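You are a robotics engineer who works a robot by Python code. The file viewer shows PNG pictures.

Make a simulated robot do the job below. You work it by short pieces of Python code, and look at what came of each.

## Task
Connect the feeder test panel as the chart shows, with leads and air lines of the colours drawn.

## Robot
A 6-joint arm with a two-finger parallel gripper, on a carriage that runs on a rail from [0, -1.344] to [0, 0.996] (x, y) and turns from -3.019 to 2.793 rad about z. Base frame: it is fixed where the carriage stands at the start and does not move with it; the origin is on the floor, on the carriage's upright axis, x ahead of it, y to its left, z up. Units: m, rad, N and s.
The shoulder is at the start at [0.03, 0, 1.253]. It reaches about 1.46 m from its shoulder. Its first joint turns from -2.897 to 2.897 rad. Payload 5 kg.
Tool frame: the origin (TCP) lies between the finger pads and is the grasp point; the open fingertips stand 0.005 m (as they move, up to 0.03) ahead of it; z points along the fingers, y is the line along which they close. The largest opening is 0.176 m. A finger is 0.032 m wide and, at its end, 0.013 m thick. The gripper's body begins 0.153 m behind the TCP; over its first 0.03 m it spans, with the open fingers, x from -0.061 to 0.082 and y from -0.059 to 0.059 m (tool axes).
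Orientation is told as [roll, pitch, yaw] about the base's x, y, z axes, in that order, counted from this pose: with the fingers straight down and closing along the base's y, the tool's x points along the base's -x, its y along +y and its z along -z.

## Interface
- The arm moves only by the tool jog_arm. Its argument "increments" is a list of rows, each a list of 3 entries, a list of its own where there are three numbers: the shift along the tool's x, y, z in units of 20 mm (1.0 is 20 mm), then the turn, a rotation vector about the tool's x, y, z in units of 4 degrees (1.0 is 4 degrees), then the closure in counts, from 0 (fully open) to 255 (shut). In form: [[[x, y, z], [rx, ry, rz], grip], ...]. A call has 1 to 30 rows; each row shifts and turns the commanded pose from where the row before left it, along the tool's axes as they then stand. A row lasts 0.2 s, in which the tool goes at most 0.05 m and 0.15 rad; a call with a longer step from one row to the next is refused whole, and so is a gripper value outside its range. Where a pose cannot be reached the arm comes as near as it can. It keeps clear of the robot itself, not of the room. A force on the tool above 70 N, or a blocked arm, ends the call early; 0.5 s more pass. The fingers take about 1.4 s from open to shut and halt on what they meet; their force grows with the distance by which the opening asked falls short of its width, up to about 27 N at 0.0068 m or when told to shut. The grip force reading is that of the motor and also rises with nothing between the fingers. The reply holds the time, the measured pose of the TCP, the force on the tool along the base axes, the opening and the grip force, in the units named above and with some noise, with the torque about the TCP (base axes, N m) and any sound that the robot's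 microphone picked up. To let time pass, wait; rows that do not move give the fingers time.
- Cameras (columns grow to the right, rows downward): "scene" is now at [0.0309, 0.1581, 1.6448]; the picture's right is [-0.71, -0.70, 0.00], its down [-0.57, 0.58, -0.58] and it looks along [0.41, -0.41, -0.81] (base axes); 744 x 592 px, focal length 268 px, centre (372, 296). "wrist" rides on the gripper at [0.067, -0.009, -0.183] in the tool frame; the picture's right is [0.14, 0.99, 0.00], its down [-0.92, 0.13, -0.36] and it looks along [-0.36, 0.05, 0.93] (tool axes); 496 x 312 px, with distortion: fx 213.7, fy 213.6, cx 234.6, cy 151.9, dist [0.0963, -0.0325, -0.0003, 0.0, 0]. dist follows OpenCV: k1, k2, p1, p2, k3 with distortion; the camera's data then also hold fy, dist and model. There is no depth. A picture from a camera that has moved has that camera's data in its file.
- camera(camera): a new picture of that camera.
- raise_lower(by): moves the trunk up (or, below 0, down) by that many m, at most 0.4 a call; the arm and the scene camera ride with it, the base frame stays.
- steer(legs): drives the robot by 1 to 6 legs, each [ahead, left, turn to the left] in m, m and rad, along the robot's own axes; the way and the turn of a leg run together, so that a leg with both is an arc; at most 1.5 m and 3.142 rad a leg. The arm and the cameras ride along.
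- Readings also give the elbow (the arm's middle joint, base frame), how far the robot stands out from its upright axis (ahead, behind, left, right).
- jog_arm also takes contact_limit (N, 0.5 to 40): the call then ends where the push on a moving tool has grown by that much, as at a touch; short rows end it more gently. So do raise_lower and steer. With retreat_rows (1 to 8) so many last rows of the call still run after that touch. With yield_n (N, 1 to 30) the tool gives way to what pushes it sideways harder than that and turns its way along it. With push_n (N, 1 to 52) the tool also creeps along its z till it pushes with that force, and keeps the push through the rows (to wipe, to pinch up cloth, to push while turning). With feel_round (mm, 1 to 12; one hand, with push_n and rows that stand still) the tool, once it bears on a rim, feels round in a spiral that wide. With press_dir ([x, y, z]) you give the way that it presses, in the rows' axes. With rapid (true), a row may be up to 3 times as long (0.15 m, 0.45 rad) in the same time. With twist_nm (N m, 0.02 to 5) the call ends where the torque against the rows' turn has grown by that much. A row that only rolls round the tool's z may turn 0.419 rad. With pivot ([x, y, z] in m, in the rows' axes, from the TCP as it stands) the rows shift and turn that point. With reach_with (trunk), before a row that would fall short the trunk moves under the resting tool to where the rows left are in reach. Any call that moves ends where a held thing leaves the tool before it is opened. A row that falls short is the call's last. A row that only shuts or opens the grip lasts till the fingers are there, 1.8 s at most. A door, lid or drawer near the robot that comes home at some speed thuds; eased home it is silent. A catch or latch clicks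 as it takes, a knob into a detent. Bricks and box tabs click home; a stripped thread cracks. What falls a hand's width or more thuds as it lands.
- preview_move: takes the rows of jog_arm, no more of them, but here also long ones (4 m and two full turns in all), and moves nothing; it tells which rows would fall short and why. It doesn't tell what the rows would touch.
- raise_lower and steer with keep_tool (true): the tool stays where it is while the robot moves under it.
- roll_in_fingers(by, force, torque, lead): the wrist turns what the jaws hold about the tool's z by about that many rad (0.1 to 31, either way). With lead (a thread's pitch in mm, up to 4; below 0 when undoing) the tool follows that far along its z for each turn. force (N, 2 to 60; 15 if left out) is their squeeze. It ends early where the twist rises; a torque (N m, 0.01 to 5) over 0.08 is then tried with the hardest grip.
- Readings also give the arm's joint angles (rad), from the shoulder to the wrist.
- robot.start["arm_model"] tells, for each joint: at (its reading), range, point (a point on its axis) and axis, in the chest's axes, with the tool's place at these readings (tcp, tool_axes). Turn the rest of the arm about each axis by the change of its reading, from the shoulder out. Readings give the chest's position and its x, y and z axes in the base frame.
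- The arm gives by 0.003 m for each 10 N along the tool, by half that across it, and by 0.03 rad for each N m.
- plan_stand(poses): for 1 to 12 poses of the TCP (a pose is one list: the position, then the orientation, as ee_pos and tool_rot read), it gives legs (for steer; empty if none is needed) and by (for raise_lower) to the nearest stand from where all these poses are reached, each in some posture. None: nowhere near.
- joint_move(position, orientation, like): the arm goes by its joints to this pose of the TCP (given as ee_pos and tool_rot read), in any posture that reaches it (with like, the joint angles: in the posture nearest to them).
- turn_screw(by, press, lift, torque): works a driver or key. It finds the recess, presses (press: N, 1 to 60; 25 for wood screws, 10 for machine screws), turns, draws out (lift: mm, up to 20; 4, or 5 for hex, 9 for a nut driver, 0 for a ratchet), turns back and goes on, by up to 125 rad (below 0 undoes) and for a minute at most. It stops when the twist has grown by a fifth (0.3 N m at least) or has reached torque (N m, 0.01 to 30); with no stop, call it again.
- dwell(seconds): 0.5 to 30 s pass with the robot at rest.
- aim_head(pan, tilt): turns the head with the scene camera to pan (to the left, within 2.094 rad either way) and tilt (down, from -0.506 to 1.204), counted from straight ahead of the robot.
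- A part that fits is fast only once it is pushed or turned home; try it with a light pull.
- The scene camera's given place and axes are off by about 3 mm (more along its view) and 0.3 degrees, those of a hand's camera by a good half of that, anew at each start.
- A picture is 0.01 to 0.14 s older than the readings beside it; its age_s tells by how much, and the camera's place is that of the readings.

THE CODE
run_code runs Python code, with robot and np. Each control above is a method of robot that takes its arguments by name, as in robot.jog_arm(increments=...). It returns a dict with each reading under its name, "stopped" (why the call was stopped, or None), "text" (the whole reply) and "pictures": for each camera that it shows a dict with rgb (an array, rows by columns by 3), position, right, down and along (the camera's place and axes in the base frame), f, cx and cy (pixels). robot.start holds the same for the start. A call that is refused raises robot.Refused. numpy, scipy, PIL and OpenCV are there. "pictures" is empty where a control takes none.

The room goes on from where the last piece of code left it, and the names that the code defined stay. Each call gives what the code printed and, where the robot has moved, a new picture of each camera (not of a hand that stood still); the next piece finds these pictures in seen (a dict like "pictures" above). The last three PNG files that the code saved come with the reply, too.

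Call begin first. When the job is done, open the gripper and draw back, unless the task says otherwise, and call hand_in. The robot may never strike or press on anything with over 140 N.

Request:
begin()

```text
The code runs in /workdir/runs/start0.
clock: 0.0
ee_pos: [0.257, -0.6142, 1.3276]
tool_rot: [0.0, -0.001, 0.001]
contact_force: [0.3, -0.2, 0.3]
wrist_torque: [0.03, 0.03, 0.02]
gripper_width: 0.1762
gripper_force: 0.1
joint angles: [1.216, 0.288, 0.0, 1.82, 0.0, 1.033, -1.216]
elbow: [0.1074, -0.2139, 1.8653]
trunk travel left (down, up): [-0.22, 0.13]
robot x, y, heading: [0.003, 0.0008, -0.0]
stands out: [0.318, 0.247, 1.226, 1.574]
chest position: [0.0009, -0.0003, 1.2541]
chest axes: [[1.0, 0.0, 0.0], [0.0, 1.0, 0.0], [0.0, 0.0, 1.0]]
head pan, tilt: [-0.794, 0.949]
at 0 s; pictures: scene, wrist
```

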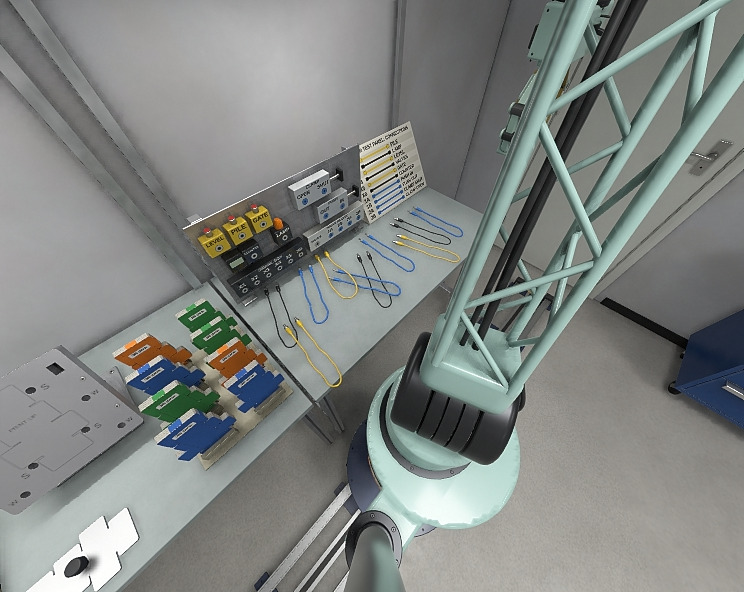

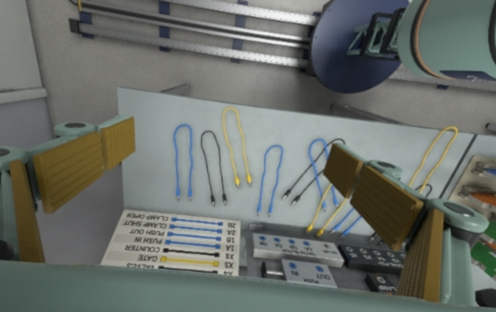

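```python
import json, time
from PIL import Image
import cv2
s=robot.start
for k,v in s.items():
    if k=='pictures':
        for c,p in v.items():
            print(c,{kk:vv for kk,vv in p.items() if kk!='rgb'})
    else: print(k,v)
def show(img,name,box=None,scale=3):
    if box is not None:
        x0,y0,x1,y1=box; img=img[y0:y1,x0:x1]
    im=cv2.resize(img,None,fx=scale,fy=scale,interpolation=cv2.INTER_CUBIC)
    Image.fromarray(im).save(name+'.png')
show(s['pictures']['scene']['rgb'],'a',(170,100,490,400),4)
show(s['pictures']['wrist']['rgb'],'b',None,3)
```

```text
stopped None
text clock: 0.0
ee_pos: [0.257, -0.6142, 1.3276]
tool_rot: [0.0, -0.001, 0.001]
contact_force: [0.3, -0.2, 0.3]
wrist_torque: [0.03, 0.03, 0.02]
gripper_width: 0.1762
gripper_force: 0.1
joint angles: [1.216, 0.288, 0.0, 1.82, 0.0, 1.033, -1.216]
elbow: [0.1074, -0.2139, 1.8653]
trunk travel left (down, up): [-0.22, 0.13]
robot x, y, heading: [0.003, 0.0008, -0.0]
stands out: [0.318, 0.247, 1.226, 1.574]
chest position: [0.0009, -0.0003, 1.2541]
chest axes: [[1.0, 0.0, 0.0], [0.0, 1.0, 0.0], [0.0, 0.0, 1.0]]
head pan, tilt: [-0.794, 0.949]
clock 0.0
ee_pos [0.257, -0.6142, 1.3276]
tool_rot [0.0, -0.001, 0.001]
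contact_force [0.3, -0.2, 0.3]
wrist_torque [0.03, 0.03, 0.02]
gripper_width 0.1762
gripper_force 0.1
joint angles [1.216, 0.288, 0.0, 1.82, 0.0, 1.033, -1.216]
elbow [0.1074, -0.2139, 1.8653]
trunk travel left (down, up) [-0.22, 0.13]
robot x, y, heading [0.003, 0.0008, -0.0]
stands out [0.318, 0.247, 1.226, 1.574]
chest position [0.0009, -0.0003, 1.2541]
chest axes [[1.0, 0.0, 0.0], [0.0, 1.0, 0.0], [0.0, 0.0, 1.0]]
head pan, tilt [-0.794, 0.949]
scene {'position': array([0.0309, 0.1581, 1.6448]), 'right': array([-0.713 , -0.7011,  0.    ]), 'down': array([-0.5702,  0.5799, -0.5819]), 'along': array([ 0.408 , -0.4149, -0.8133]), 'f': 267.5, 'cx': 372.0, 'cy': 296.0, 'age_s': 0.025}
wrist {'position': array([ 0.1893, -0.6235,  1.5124]), 'right': array([-1.390e-01,  9.903e-01, -1.000e-04]), 'down': array([0.9234, 0.1297, 0.3612]), 'along': array([ 0.3578,  0.0501, -0.9324]), 'f': 213.7, 'cx': 234.6, 'cy': 151.9, 'fy': 213.6, 'dist': array([ 0.0963, -0.0325, -0.0003,  0.    ,  0.    ]), 'model': 'radial', 'age_s': 0.028}
arm_model {'at': [1.21719, 0.28763, 0.0, 1.8202, -0.00017, 1.03358, -1.21719], 'range': [[-2.86234, 2.86234], [-1.46608, 2.05949], [0.0, 0.0], [0.03491, 2.56563], [-2.86234, 2.86234], [-2.00713, 2.00713], [-3.00197, 3.00197]], 'point': [[0.03, 0.0, -0.178], [0.03, 0.0, 0.0], [0.0492, -0.0519, 0.1869], [0.1088, -0.2134, 0.6101], [0.1616, -0.3563, 0.5718], [0.2567, -0.6142, 0.4081], [0.2567, -0.6142, 0.3381]], 'axis': [[0.0, 0.0, -1.0], [0.9381, 0.3463, 0.0], [0.0, 0.0, 0.0], [0.9381, 0.3463, 0.0], [0.2976, -0.806, -0.5117], [0.9381, 0.3464, -0.0001], [-0.0001, -0.0001, -1.0]], 'slides': [False, False, False, False, False, False, False], 'tcp': [0.2567, -0.6142, 0.0751], 'tool_axes': [[-1.0, 0.0, 0.0001], [0.0, 1.0, -0.0001], [-0.0001, -0.0001, -1.0]]}
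at 0 s; pictures: a.png, b.png
```

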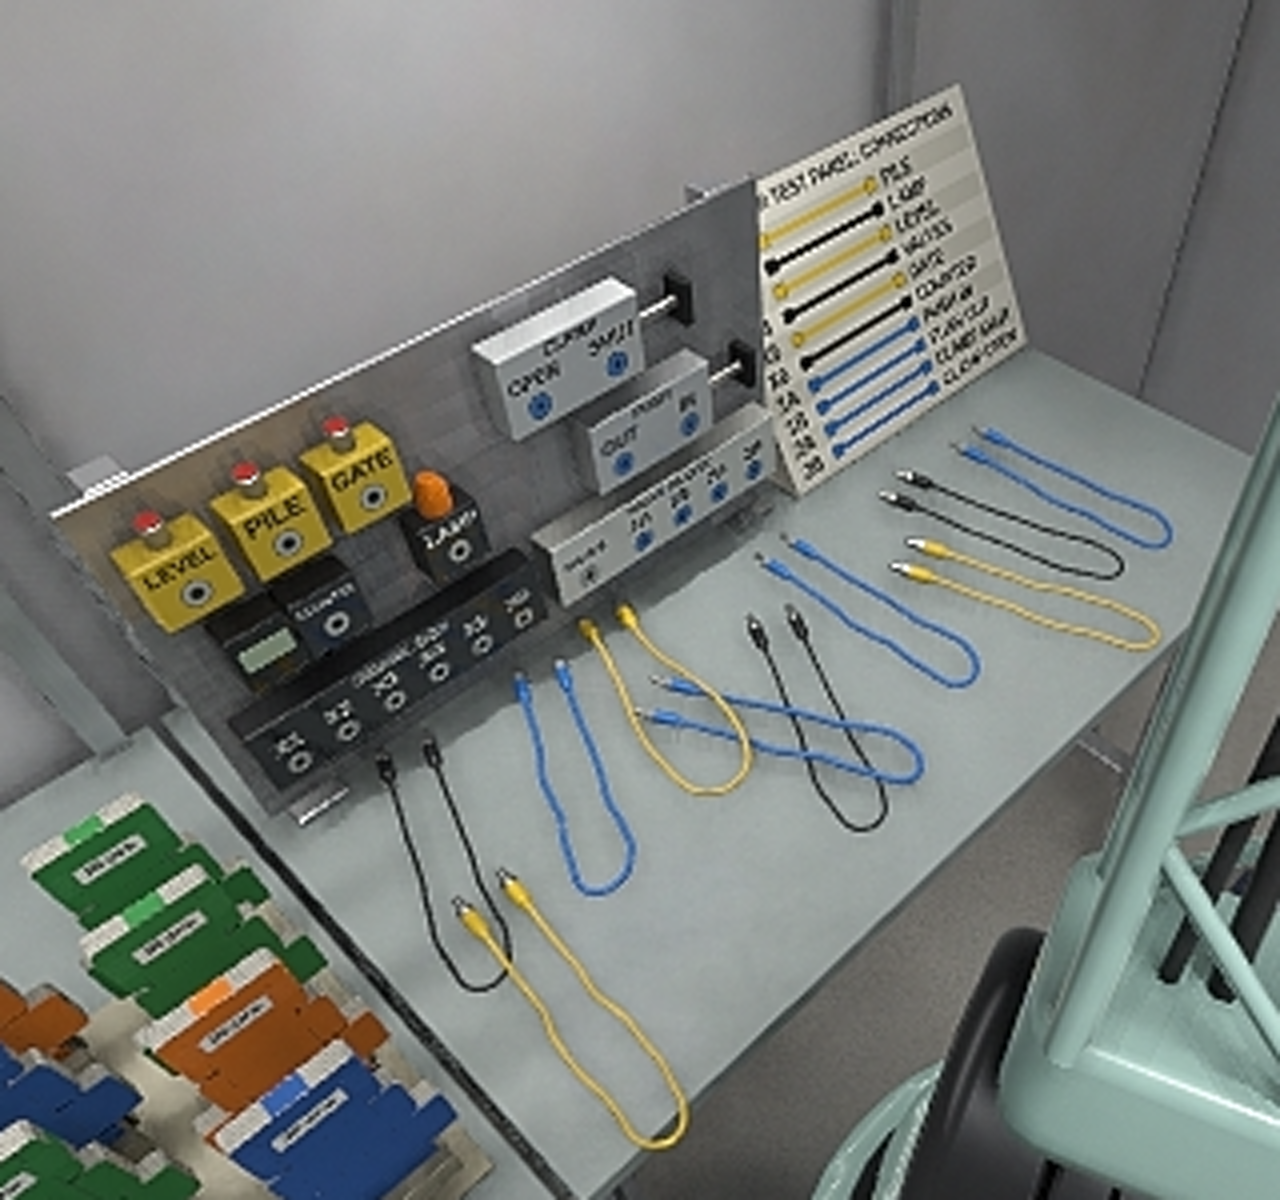

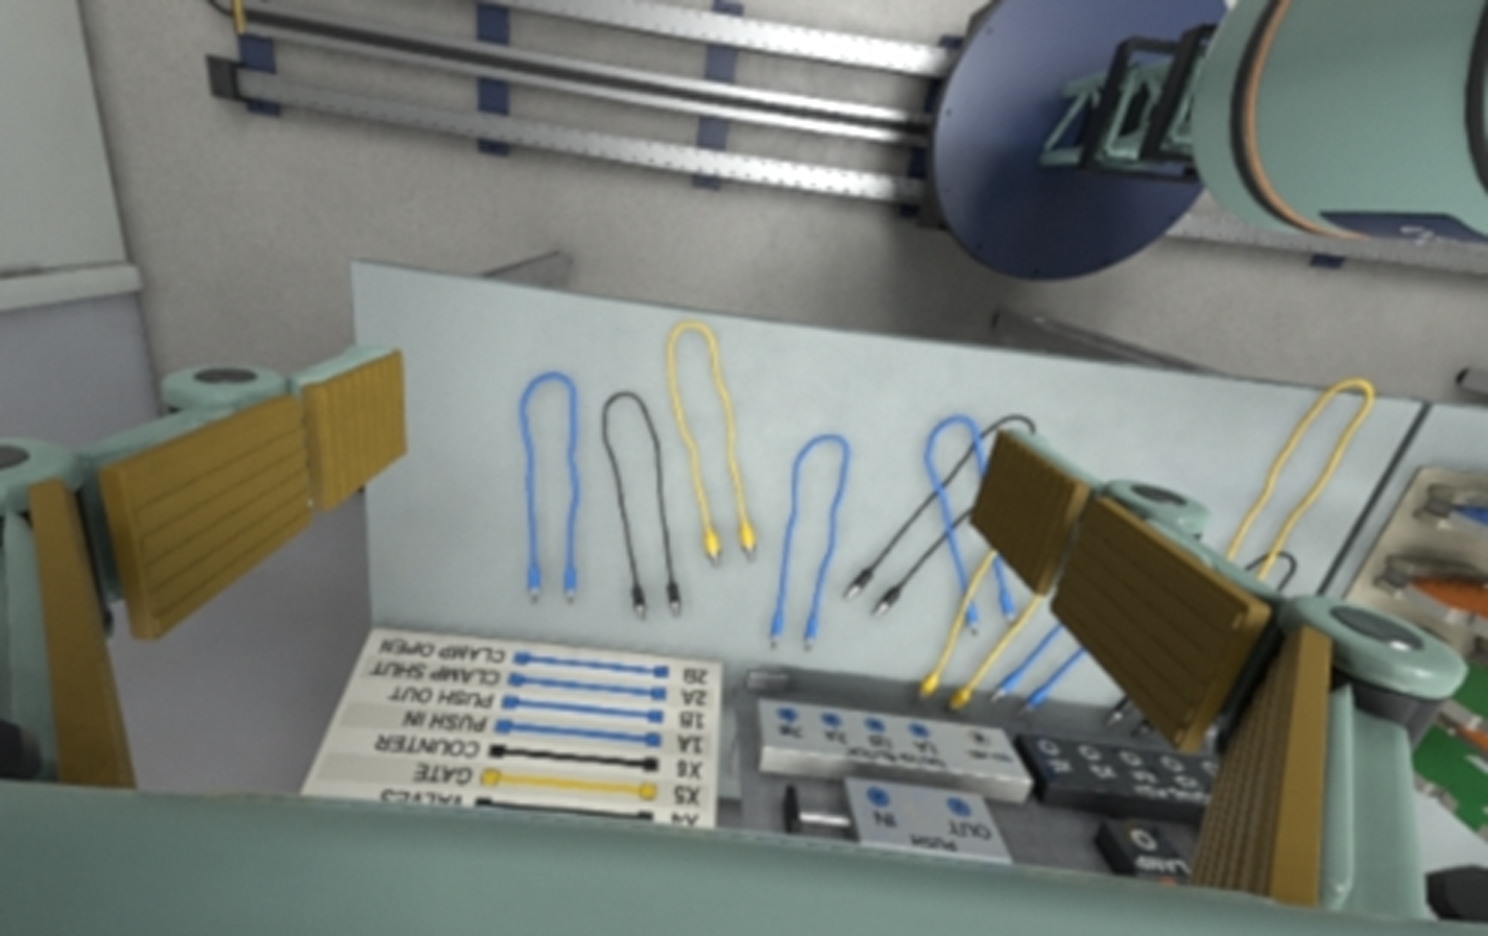

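```python
from scipy.spatial.transform import Rotation as Rot
np.set_printoptions(precision=4,suppress=True,linewidth=150)
def KD(p):
    K=np.array([[p['f'],0,p['cx']],[0,p.get('fy',p['f']),p['cy']],[0,0,1.]])
    d=np.array(p.get('dist',np.zeros(5)),float)
    return K,d
def camR(p): return np.array([p['right'],p['down'],p['along']]).T
def ray(p,uv):
    K,d=KD(p)
    n=cv2.undistortPointsIter(np.array([[uv]],float),K,d,None,None,(3,50,1e-9))[0,0]
    v=camR(p)@np.array([n[0],n[1],1.]); return np.array(p['position']),v/np.linalg.norm(v)
def proj(p,X):
    K,d=KD(p); X=np.atleast_2d(X).astype(float)
    Xc=(X-np.array(p['position']))@camR(p)
    return cv2.projectPoints(Xc,np.zeros(3),np.zeros(3),K,d)[0][:,0]
def tri(obs):
    A=np.zeros((3,3));b=np.zeros(3)
    for p,uv in obs:
        o,v=ray(p,uv); M=np.eye(3)-np.outer(v,v); A+=M; b+=M@o
    X=np.linalg.solve(A,b)
    return X,[np.round(proj(p,X)[0]-np.array(uv),1) for p,uv in obs]
def onplane(p,uv,c,axis=2):
    o,v=ray(p,uv); return o+v*(c-o[axis])/v[axis]
S0=s['pictures']['scene'];W0=s['pictures']['wrist']
def sa(x,y): return (170+(x+.5)/4-.5,100+(y+.5)/4-.5)
def wb(x,y): return ((x+.5)/3-.5,(y+.5)/3-.5)
for n,a,b in [('2B',(754,468),(788,715)),('1A',(643,540),(919,731)),('IN',(689,424),(877,797)),('OUT',(624,465),(958,807)),('LAMP',(459,551),(1143,839)),('X6',(523,616),(1049,747)),('yplug',(928,547),(712,545)),('yplug2',(915,571),(748,536)),('bplug',(995,435),(534,577)),('yloop',(1160,635),(692,324)),('chartcorner',(1030,345),(374,630)),('chartc2',(800,497),(722,660))]:
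    print(n,tri([(S0,sa(*a)),(W0,wb(*b))]))
```

```text
2B (array([ 0.713 , -0.4548,  0.9305]), [array([0.3, 0.4]), array([-0. ,  0.7])])
1A (array([ 0.7132, -0.3036,  0.9286]), [array([0.2, 0.4]), array([0. , 0.6])])
IN (array([ 0.7146, -0.3767,  1.0237]), [array([0.2, 0.4]), array([0. , 0.6])])
OUT (array([ 0.7129, -0.2957,  1.0234]), [array([0.1, 0.2]), array([0. , 0.3])])
LAMP (array([ 0.7106, -0.1193,  1.0347]), [array([0.3, 0.4]), array([0.1, 0.6])])
X6 (array([ 0.7099, -0.1571,  0.9309]), [array([0.4, 0.5]), array([0.1, 0.8])])
yplug (array([ 0.5565, -0.5636,  0.8499]), [array([0.6, 0.7]), array([-0. ,  1.2])])
yplug2 (array([ 0.5394, -0.5238,  0.8517]), [array([0.8, 0.9]), array([-0. ,  1.5])])
bplug (array([ 0.6273, -0.7668,  0.8502]), [array([0.5, 0.6]), array([-0.1,  1.1])])
yloop (array([ 0.3017, -0.6207,  0.8603]), [array([0.5, 0.3]), array([0. , 0.8])])
chartcorner (array([ 0.7207, -0.9512,  0.8478]), [array([-0.1, -0.1]), array([ 0. , -0.2])])
chartc2 (array([ 0.7176, -0.5277,  0.8463]), [array([0.4, 0.6]), array([-0. ,  0.9])])
at 0 s; pictures: none, as the robot has not moved
```

```python
R0=np.diag([-1.,1,-1])
def rpy2R(rpy): return Rot.from_euler('xyz',rpy).as_matrix()@R0
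def R2rpy(R): return Rot.from_matrix(R@R0.T).as_euler('xyz')
def Rty(tilt,yaw=0,roll=0):  # degrees; fingers lean toward heading yaw by tilt
    return Rot.from_euler('z',yaw,degrees=True).as_matrix()@Rot.from_euler('y',-tilt,degrees=True).as_matrix()@R0@Rot.from_euler('z',roll,degrees=True).as_matrix()
class St: pass
st=St(); st.r=s; st.grip=0
def upd(r):
    if 'ee_pos' in r: st.r=r
    return r
def pose(): return np.array(st.r['ee_pos']),rpy2R(st.r['tool_rot'])
def rows_to(p0,Ra,p1,Rb,step=0.03,astep=0.1,grip=None,n=None):
    g=st.grip if grip is None else grip
    rv=Rot.from_matrix(Ra.T@Rb).as_rotvec()
    if n is None: n=int(max(1,np.ceil(np.linalg.norm(p1-p0)/step),np.ceil(np.linalg.norm(rv)/astep)))
    rows=[];R=Ra.copy();d=(p1-p0)/n;dR=Rot.from_rotvec(rv/n).as_matrix()
    for i in range(n):
        rows.append([list(map(float,R.T@d/0.02)),list(map(float,np.degrees(rv/n)/4)),int(g)]);R=R@dR
    return rows
def brief(r):
    print('t',r.get('clock'),'p',r.get('ee_pos'),'rot',r.get('tool_rot'),'F',r.get('contact_force'),'w',r.get('gripper_width'),'gf',r.get('gripper_force'),'stop',r.get('stopped'))
def prev(p,R):
    p0,Ra=pose(); rows=rows_to(p0,Ra,np.array(p,float),R,step=0.05,astep=0.15)
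    if len(rows)>30: rows=rows_to(p0,Ra,np.array(p,float),R,n=30)
    return robot.preview_move(increments=rows)['text']
def go(p,R=None,step=0.03,astep=0.1,grip=None,quiet=False,**kw):
    p0,Ra=pose(); R=Ra if R is None else R
    if grip is not None: st.grip=grip
    rows=rows_to(p0,Ra,np.array(p,float),R,step,astep)
    for i in range(0,len(rows),30):
        r=upd(robot.jog_arm(increments=rows[i:i+30],**kw))
        if r['stopped']: break
    if not quiet or r['stopped']: brief(r)
    return r
print(prev([0.45,-0.68,1.15],Rty(50)))
print(prev([0.50,-0.35,1.12],Rty(50)))
print(robot.plan_stand(poses=[[0.68,y,z,0,-0.8,0] for y in(-0.45,0.12) for z in (0.93,1.12)]+[[0.55,y,0.86,0,-0.8,0] for y in(-0.75,0.15)])['text'])
```

```text
every row is in reach
would fall short: row 9 (row 9: joint 3 at its end (1 is at the shoulder); short by 0.03 m and 0.07 rad; the last pose is in reach with the trunk moved by -0.1 m; with reach_with the robot looks for a place from which the rows are in reach)
legs: [[0.0, -0.0751, 0.0]]
by: 0.1
at 0 s; pictures: scene, wrist
```

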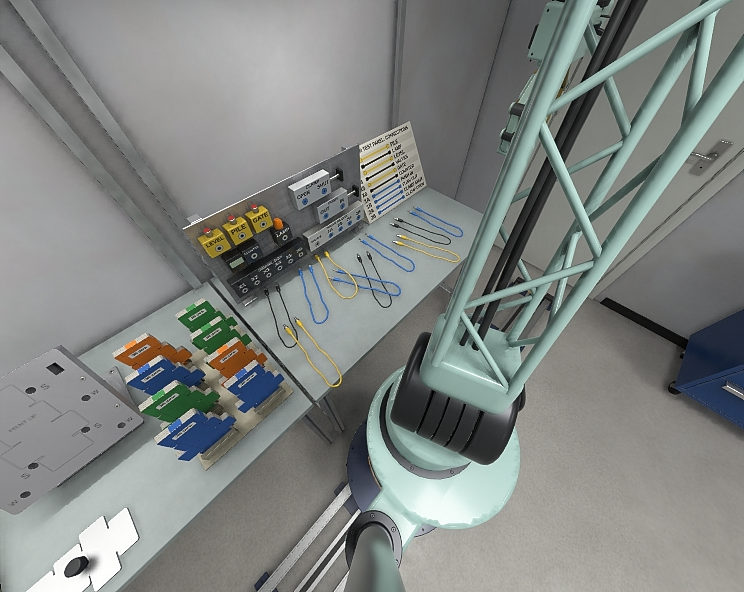

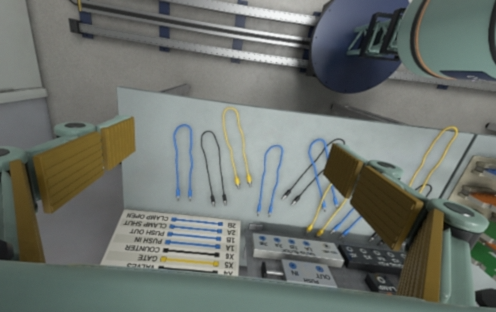

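```python
r=go([0.55,-0.68,1.08],Rty(50))
print(r['text'])
def cam(c='wrist'):
    r=robot.camera(camera=c); return r['pictures'][c]
def showr(img,name,scale=3,box=None):
    if box is not None:
        x0,y0,x1,y1=box; img=img[y0:y1,x0:x1]
    show(np.ascontiguousarray(img[::-1,::-1]),name,None,scale)
V={}
V['chart']=cam(); showr(V['chart']['rgb'],'a')
```

```text
t 3.1 p [0.5491, -0.6791, 1.0797] rot [-0.002, -0.868, 0.007] F [-0.8, 0.1, 0.5] w 0.1762 gf 0.0 stop None
clock: 3.1
ee_pos: [0.5491, -0.6791, 1.0797]
tool_rot: [-0.002, -0.868, 0.007]
contact_force: [-0.8, 0.1, 0.5]
wrist_torque: [-0.1, -0.01, -0.05]
gripper_width: 0.1762
gripper_force: 0.0
joint angles: [1.199, 0.757, 0.0, 1.915, 1.501, 0.794, -2.51]
elbow: [0.2054, -0.4462, 1.6934]
joints allow a turn about the tool's z of: [5.411, -0.349]
trunk travel left (down, up): [-0.22, 0.13]
robot x, y, heading: [0.003, 0.0008, -0.0]
stands out: [0.564, 0.247, 1.226, 1.574]
chest position: [0.0005, 0.0002, 1.2541]
chest axes: [[1.0, -0.0001, 0.0003], [0.0001, 1.0, -0.0005], [-0.0003, 0.0005, 1.0]]
head pan, tilt: [-0.794, 0.949]
at 3 s; pictures: scene, wrist, a.png
```

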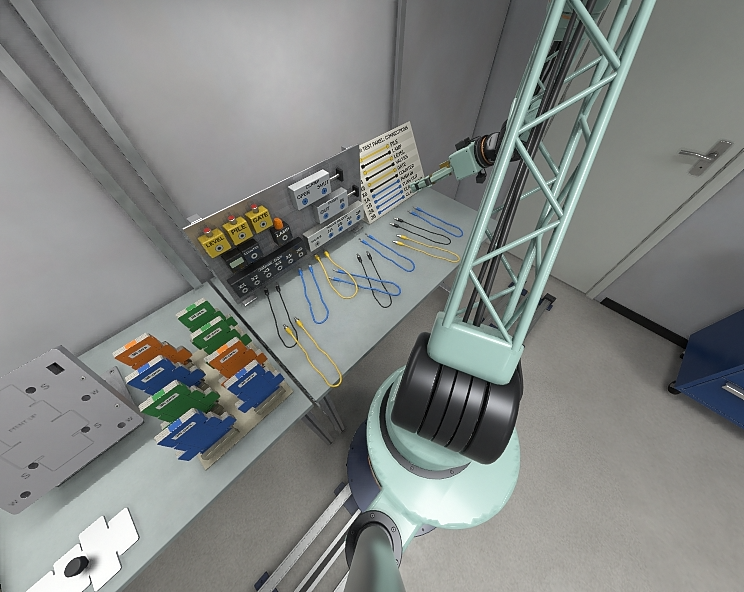

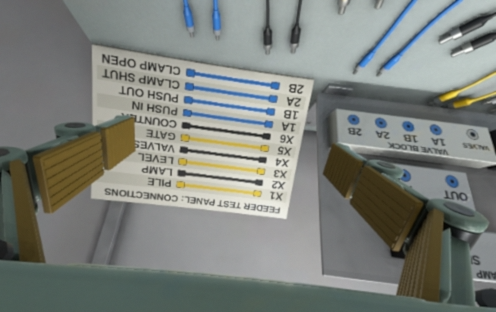

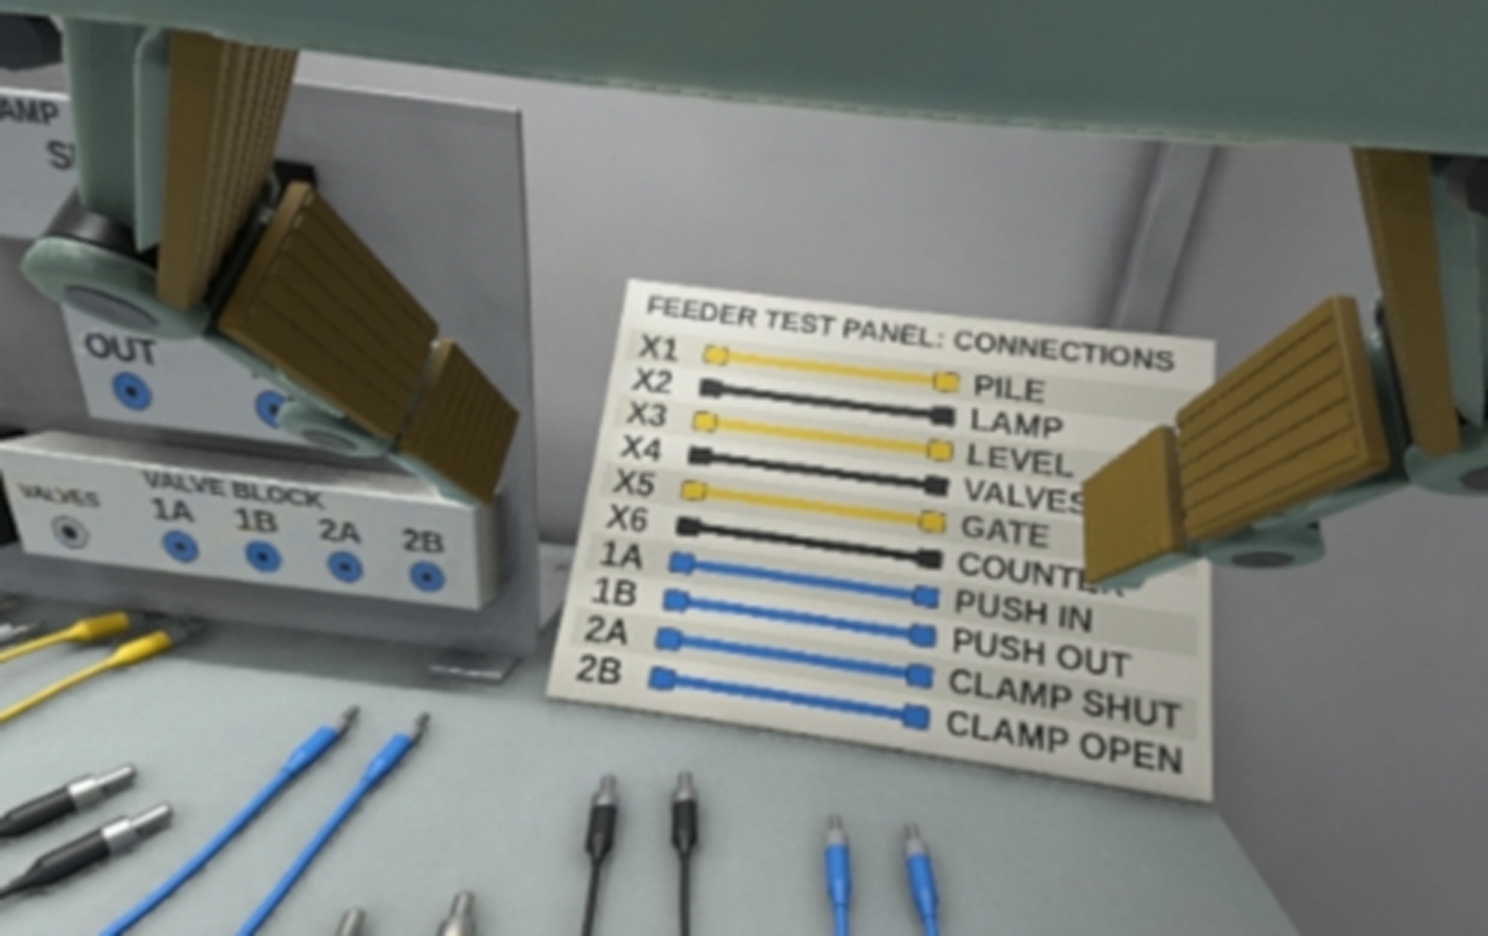

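```python
r=go([0.58,-0.62,1.03],Rty(55))
def steer(dy,**kw):
    r=upd(robot.steer(legs=[[0,float(dy),0]],**kw)); brief(r); print(' base',r['robot x, y, heading'],r['chest position']); return r
steer(0.24); V['p1']=cam(); showr(V['p1']['rgb'],'a')
steer(0.2); V['p2']=cam(); showr(V['p2']['rgb'],'b')
steer(0.2); V['p3']=cam(); showr(V['p3']['rgb'],'c')
```

```text
t 4.2 p [0.5797, -0.6221, 1.0309] rot [0.001, -0.965, -0.011] F [-1.6, 1.1, 0.8] w 0.1762 gf 0.0 stop None
t 6.2 p [0.58, -0.3845, 1.0303] rot [0.008, -0.965, -0.014] F [-0.1, -0.1, -0.8] w 0.1762 gf 0.1 stop None
 base [-0.0027, 0.2396, 0.002] [0.0002, 0.24, 1.254]
t 8.1 p [0.5794, -0.1847, 1.0299] rot [0.008, -0.965, -0.016] F [0.5, 0.0, -0.5] w 0.1762 gf 0.0 stop None
 base [-0.0004, 0.4385, -0.004] [-0.0002, 0.4408, 1.253]
t 9.9 p [0.5788, 0.0121, 1.029] rot [0.008, -0.965, -0.014] F [-0.3, 0.0, 0.4] w 0.1762 gf 0.1 stop None
 base [-0.0011, 0.6354, 0.001] [0.0003, 0.6356, 1.2525]
at 10 s; pictures: scene, wrist, a.png, b.png, c.png
```

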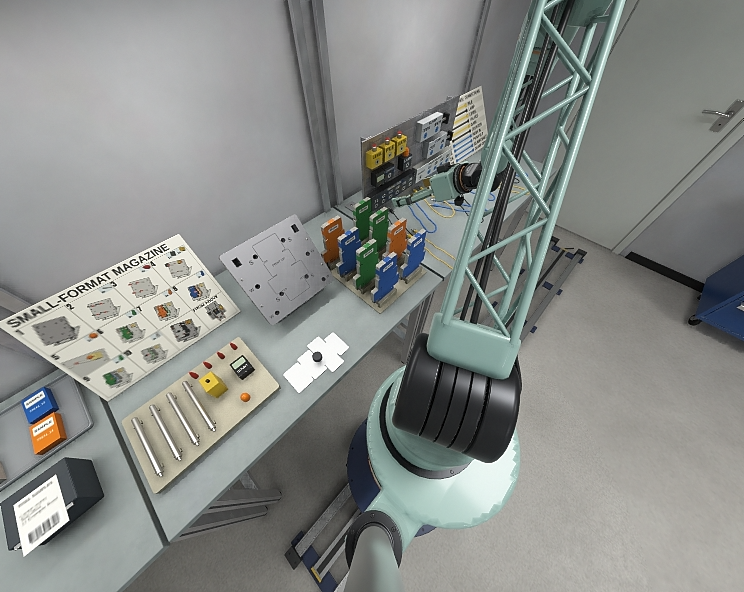

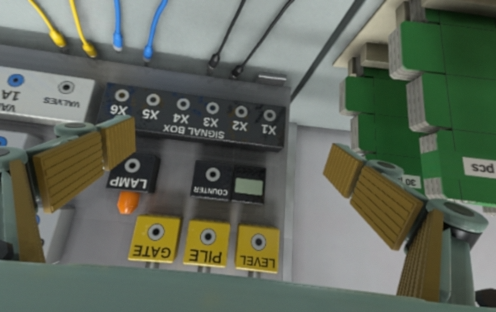

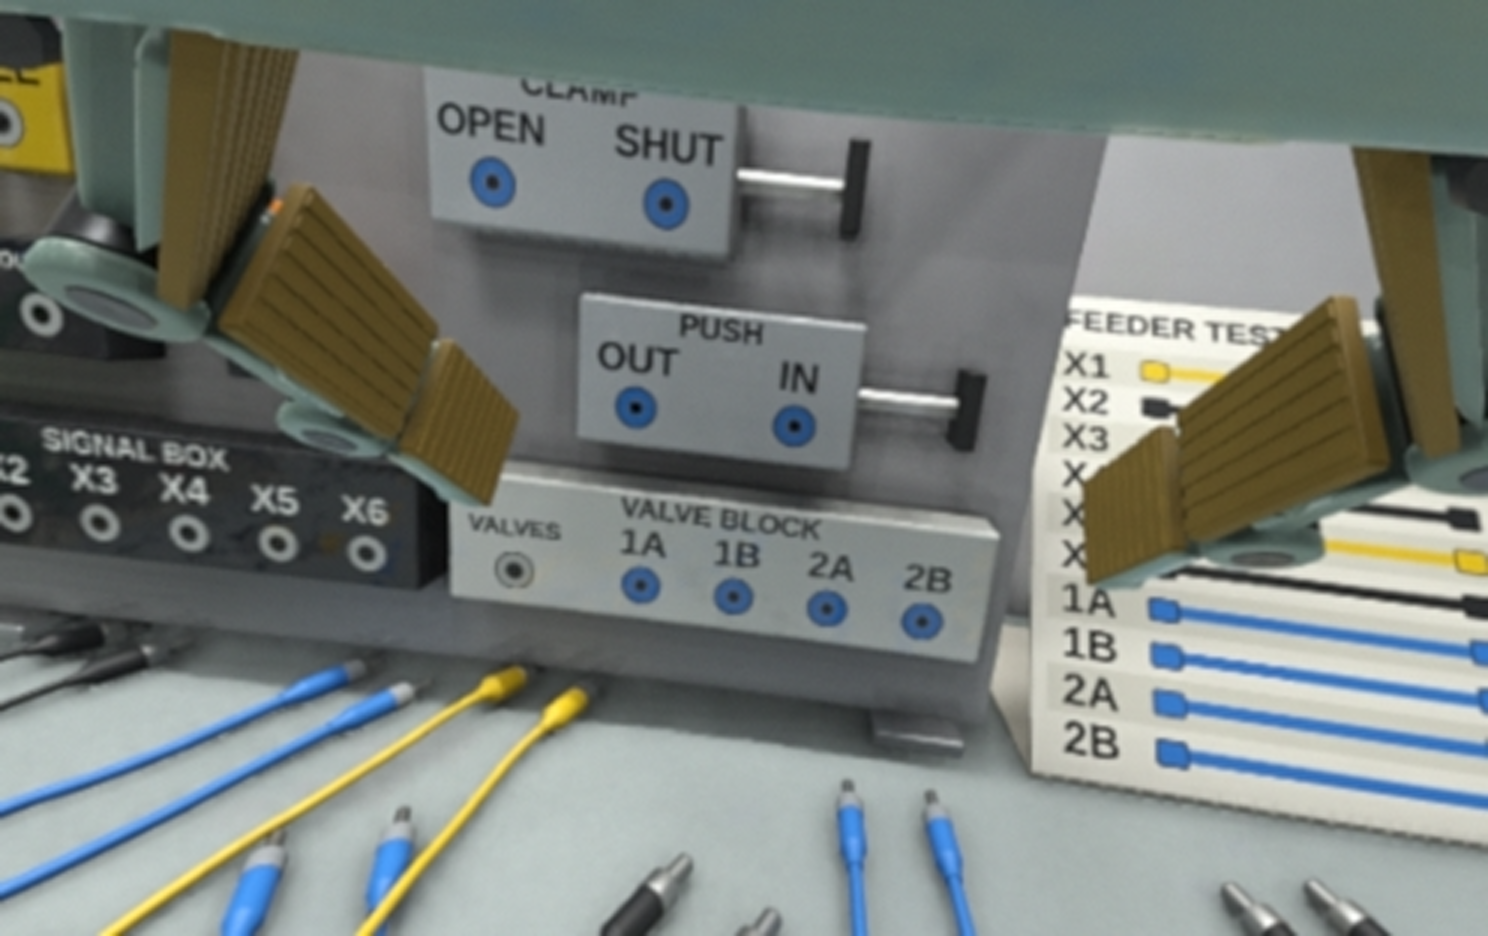

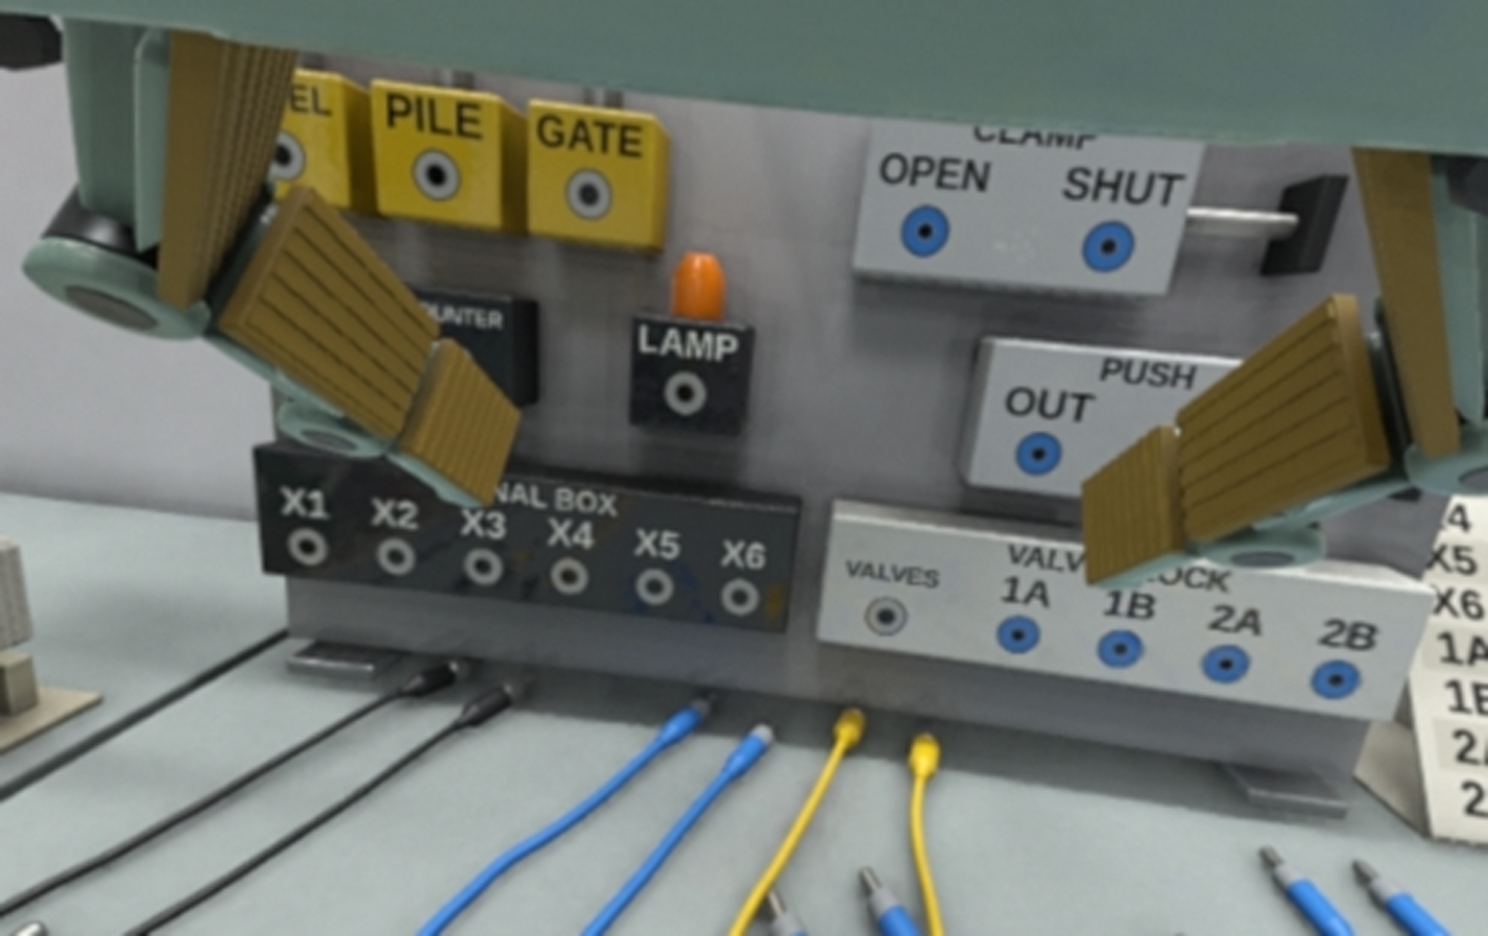

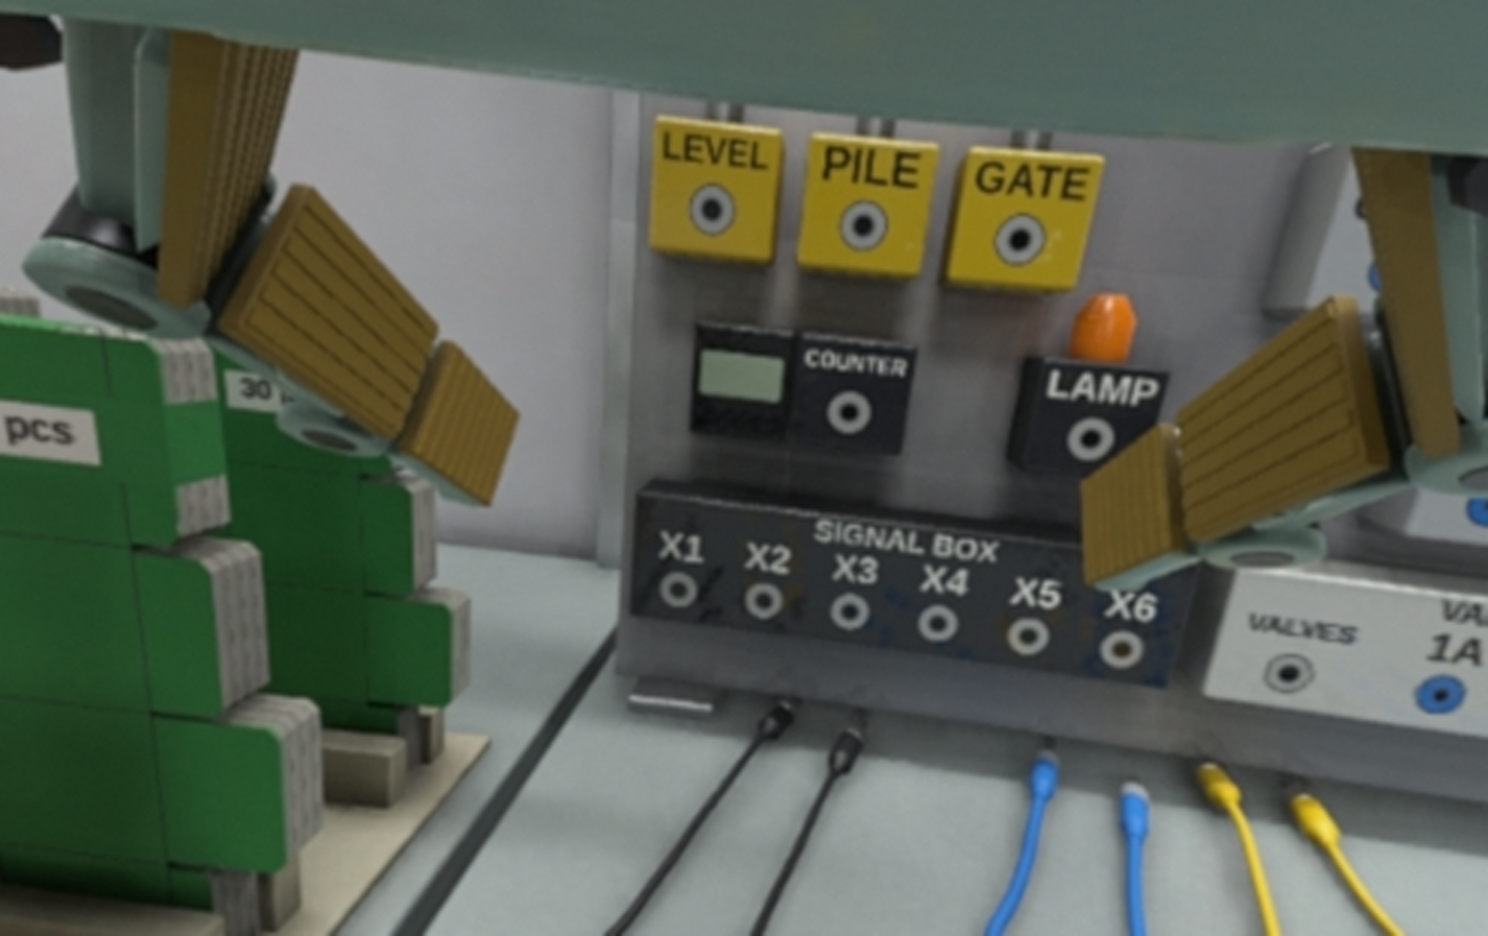

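```python
steer(-0.3)
def grip(g,n=1):
    st.grip=int(g); r=upd(robot.jog_arm(increments=[[[0,0,0],[0,0,0],int(g)]]*n)); brief(r); return r
grip(200); V['g200']=cam(); showr(V['g200']['rgb'],'a')
grip(235); V['g235']=cam(); showr(V['g235']['rgb'],'b')
grip(255); V['g255']=cam(); showr(V['g255']['rgb'],'c')
```

```text
t 12.2 p [0.5775, -0.2888, 1.0306] rot [0.008, -0.965, -0.016] F [0.4, -0.2, -1.2] w 0.1762 gf 0.1 stop None
 base [0.0021, 0.3361, -0.003] [-0.0, 0.3368, 1.2532]
t 13.7 p [0.5776, -0.2893, 1.0306] rot [0.008, -0.965, -0.016] F [0.1, 0.1, 0.0] w 0.0383 gf 0.1 stop None
t 14.2 p [0.5776, -0.2893, 1.0306] rot [0.008, -0.965, -0.016] F [0.8, -0.3, 0.2] w 0.0132 gf 0.0 stop None
t 14.8 p [0.5776, -0.2893, 1.0306] rot [0.008, -0.965, -0.016] F [0.2, 0.6, -0.1] w 0.0002 gf 19.7 stop None
at 15 s; pictures: scene, wrist, a.png, b.png, c.png
```

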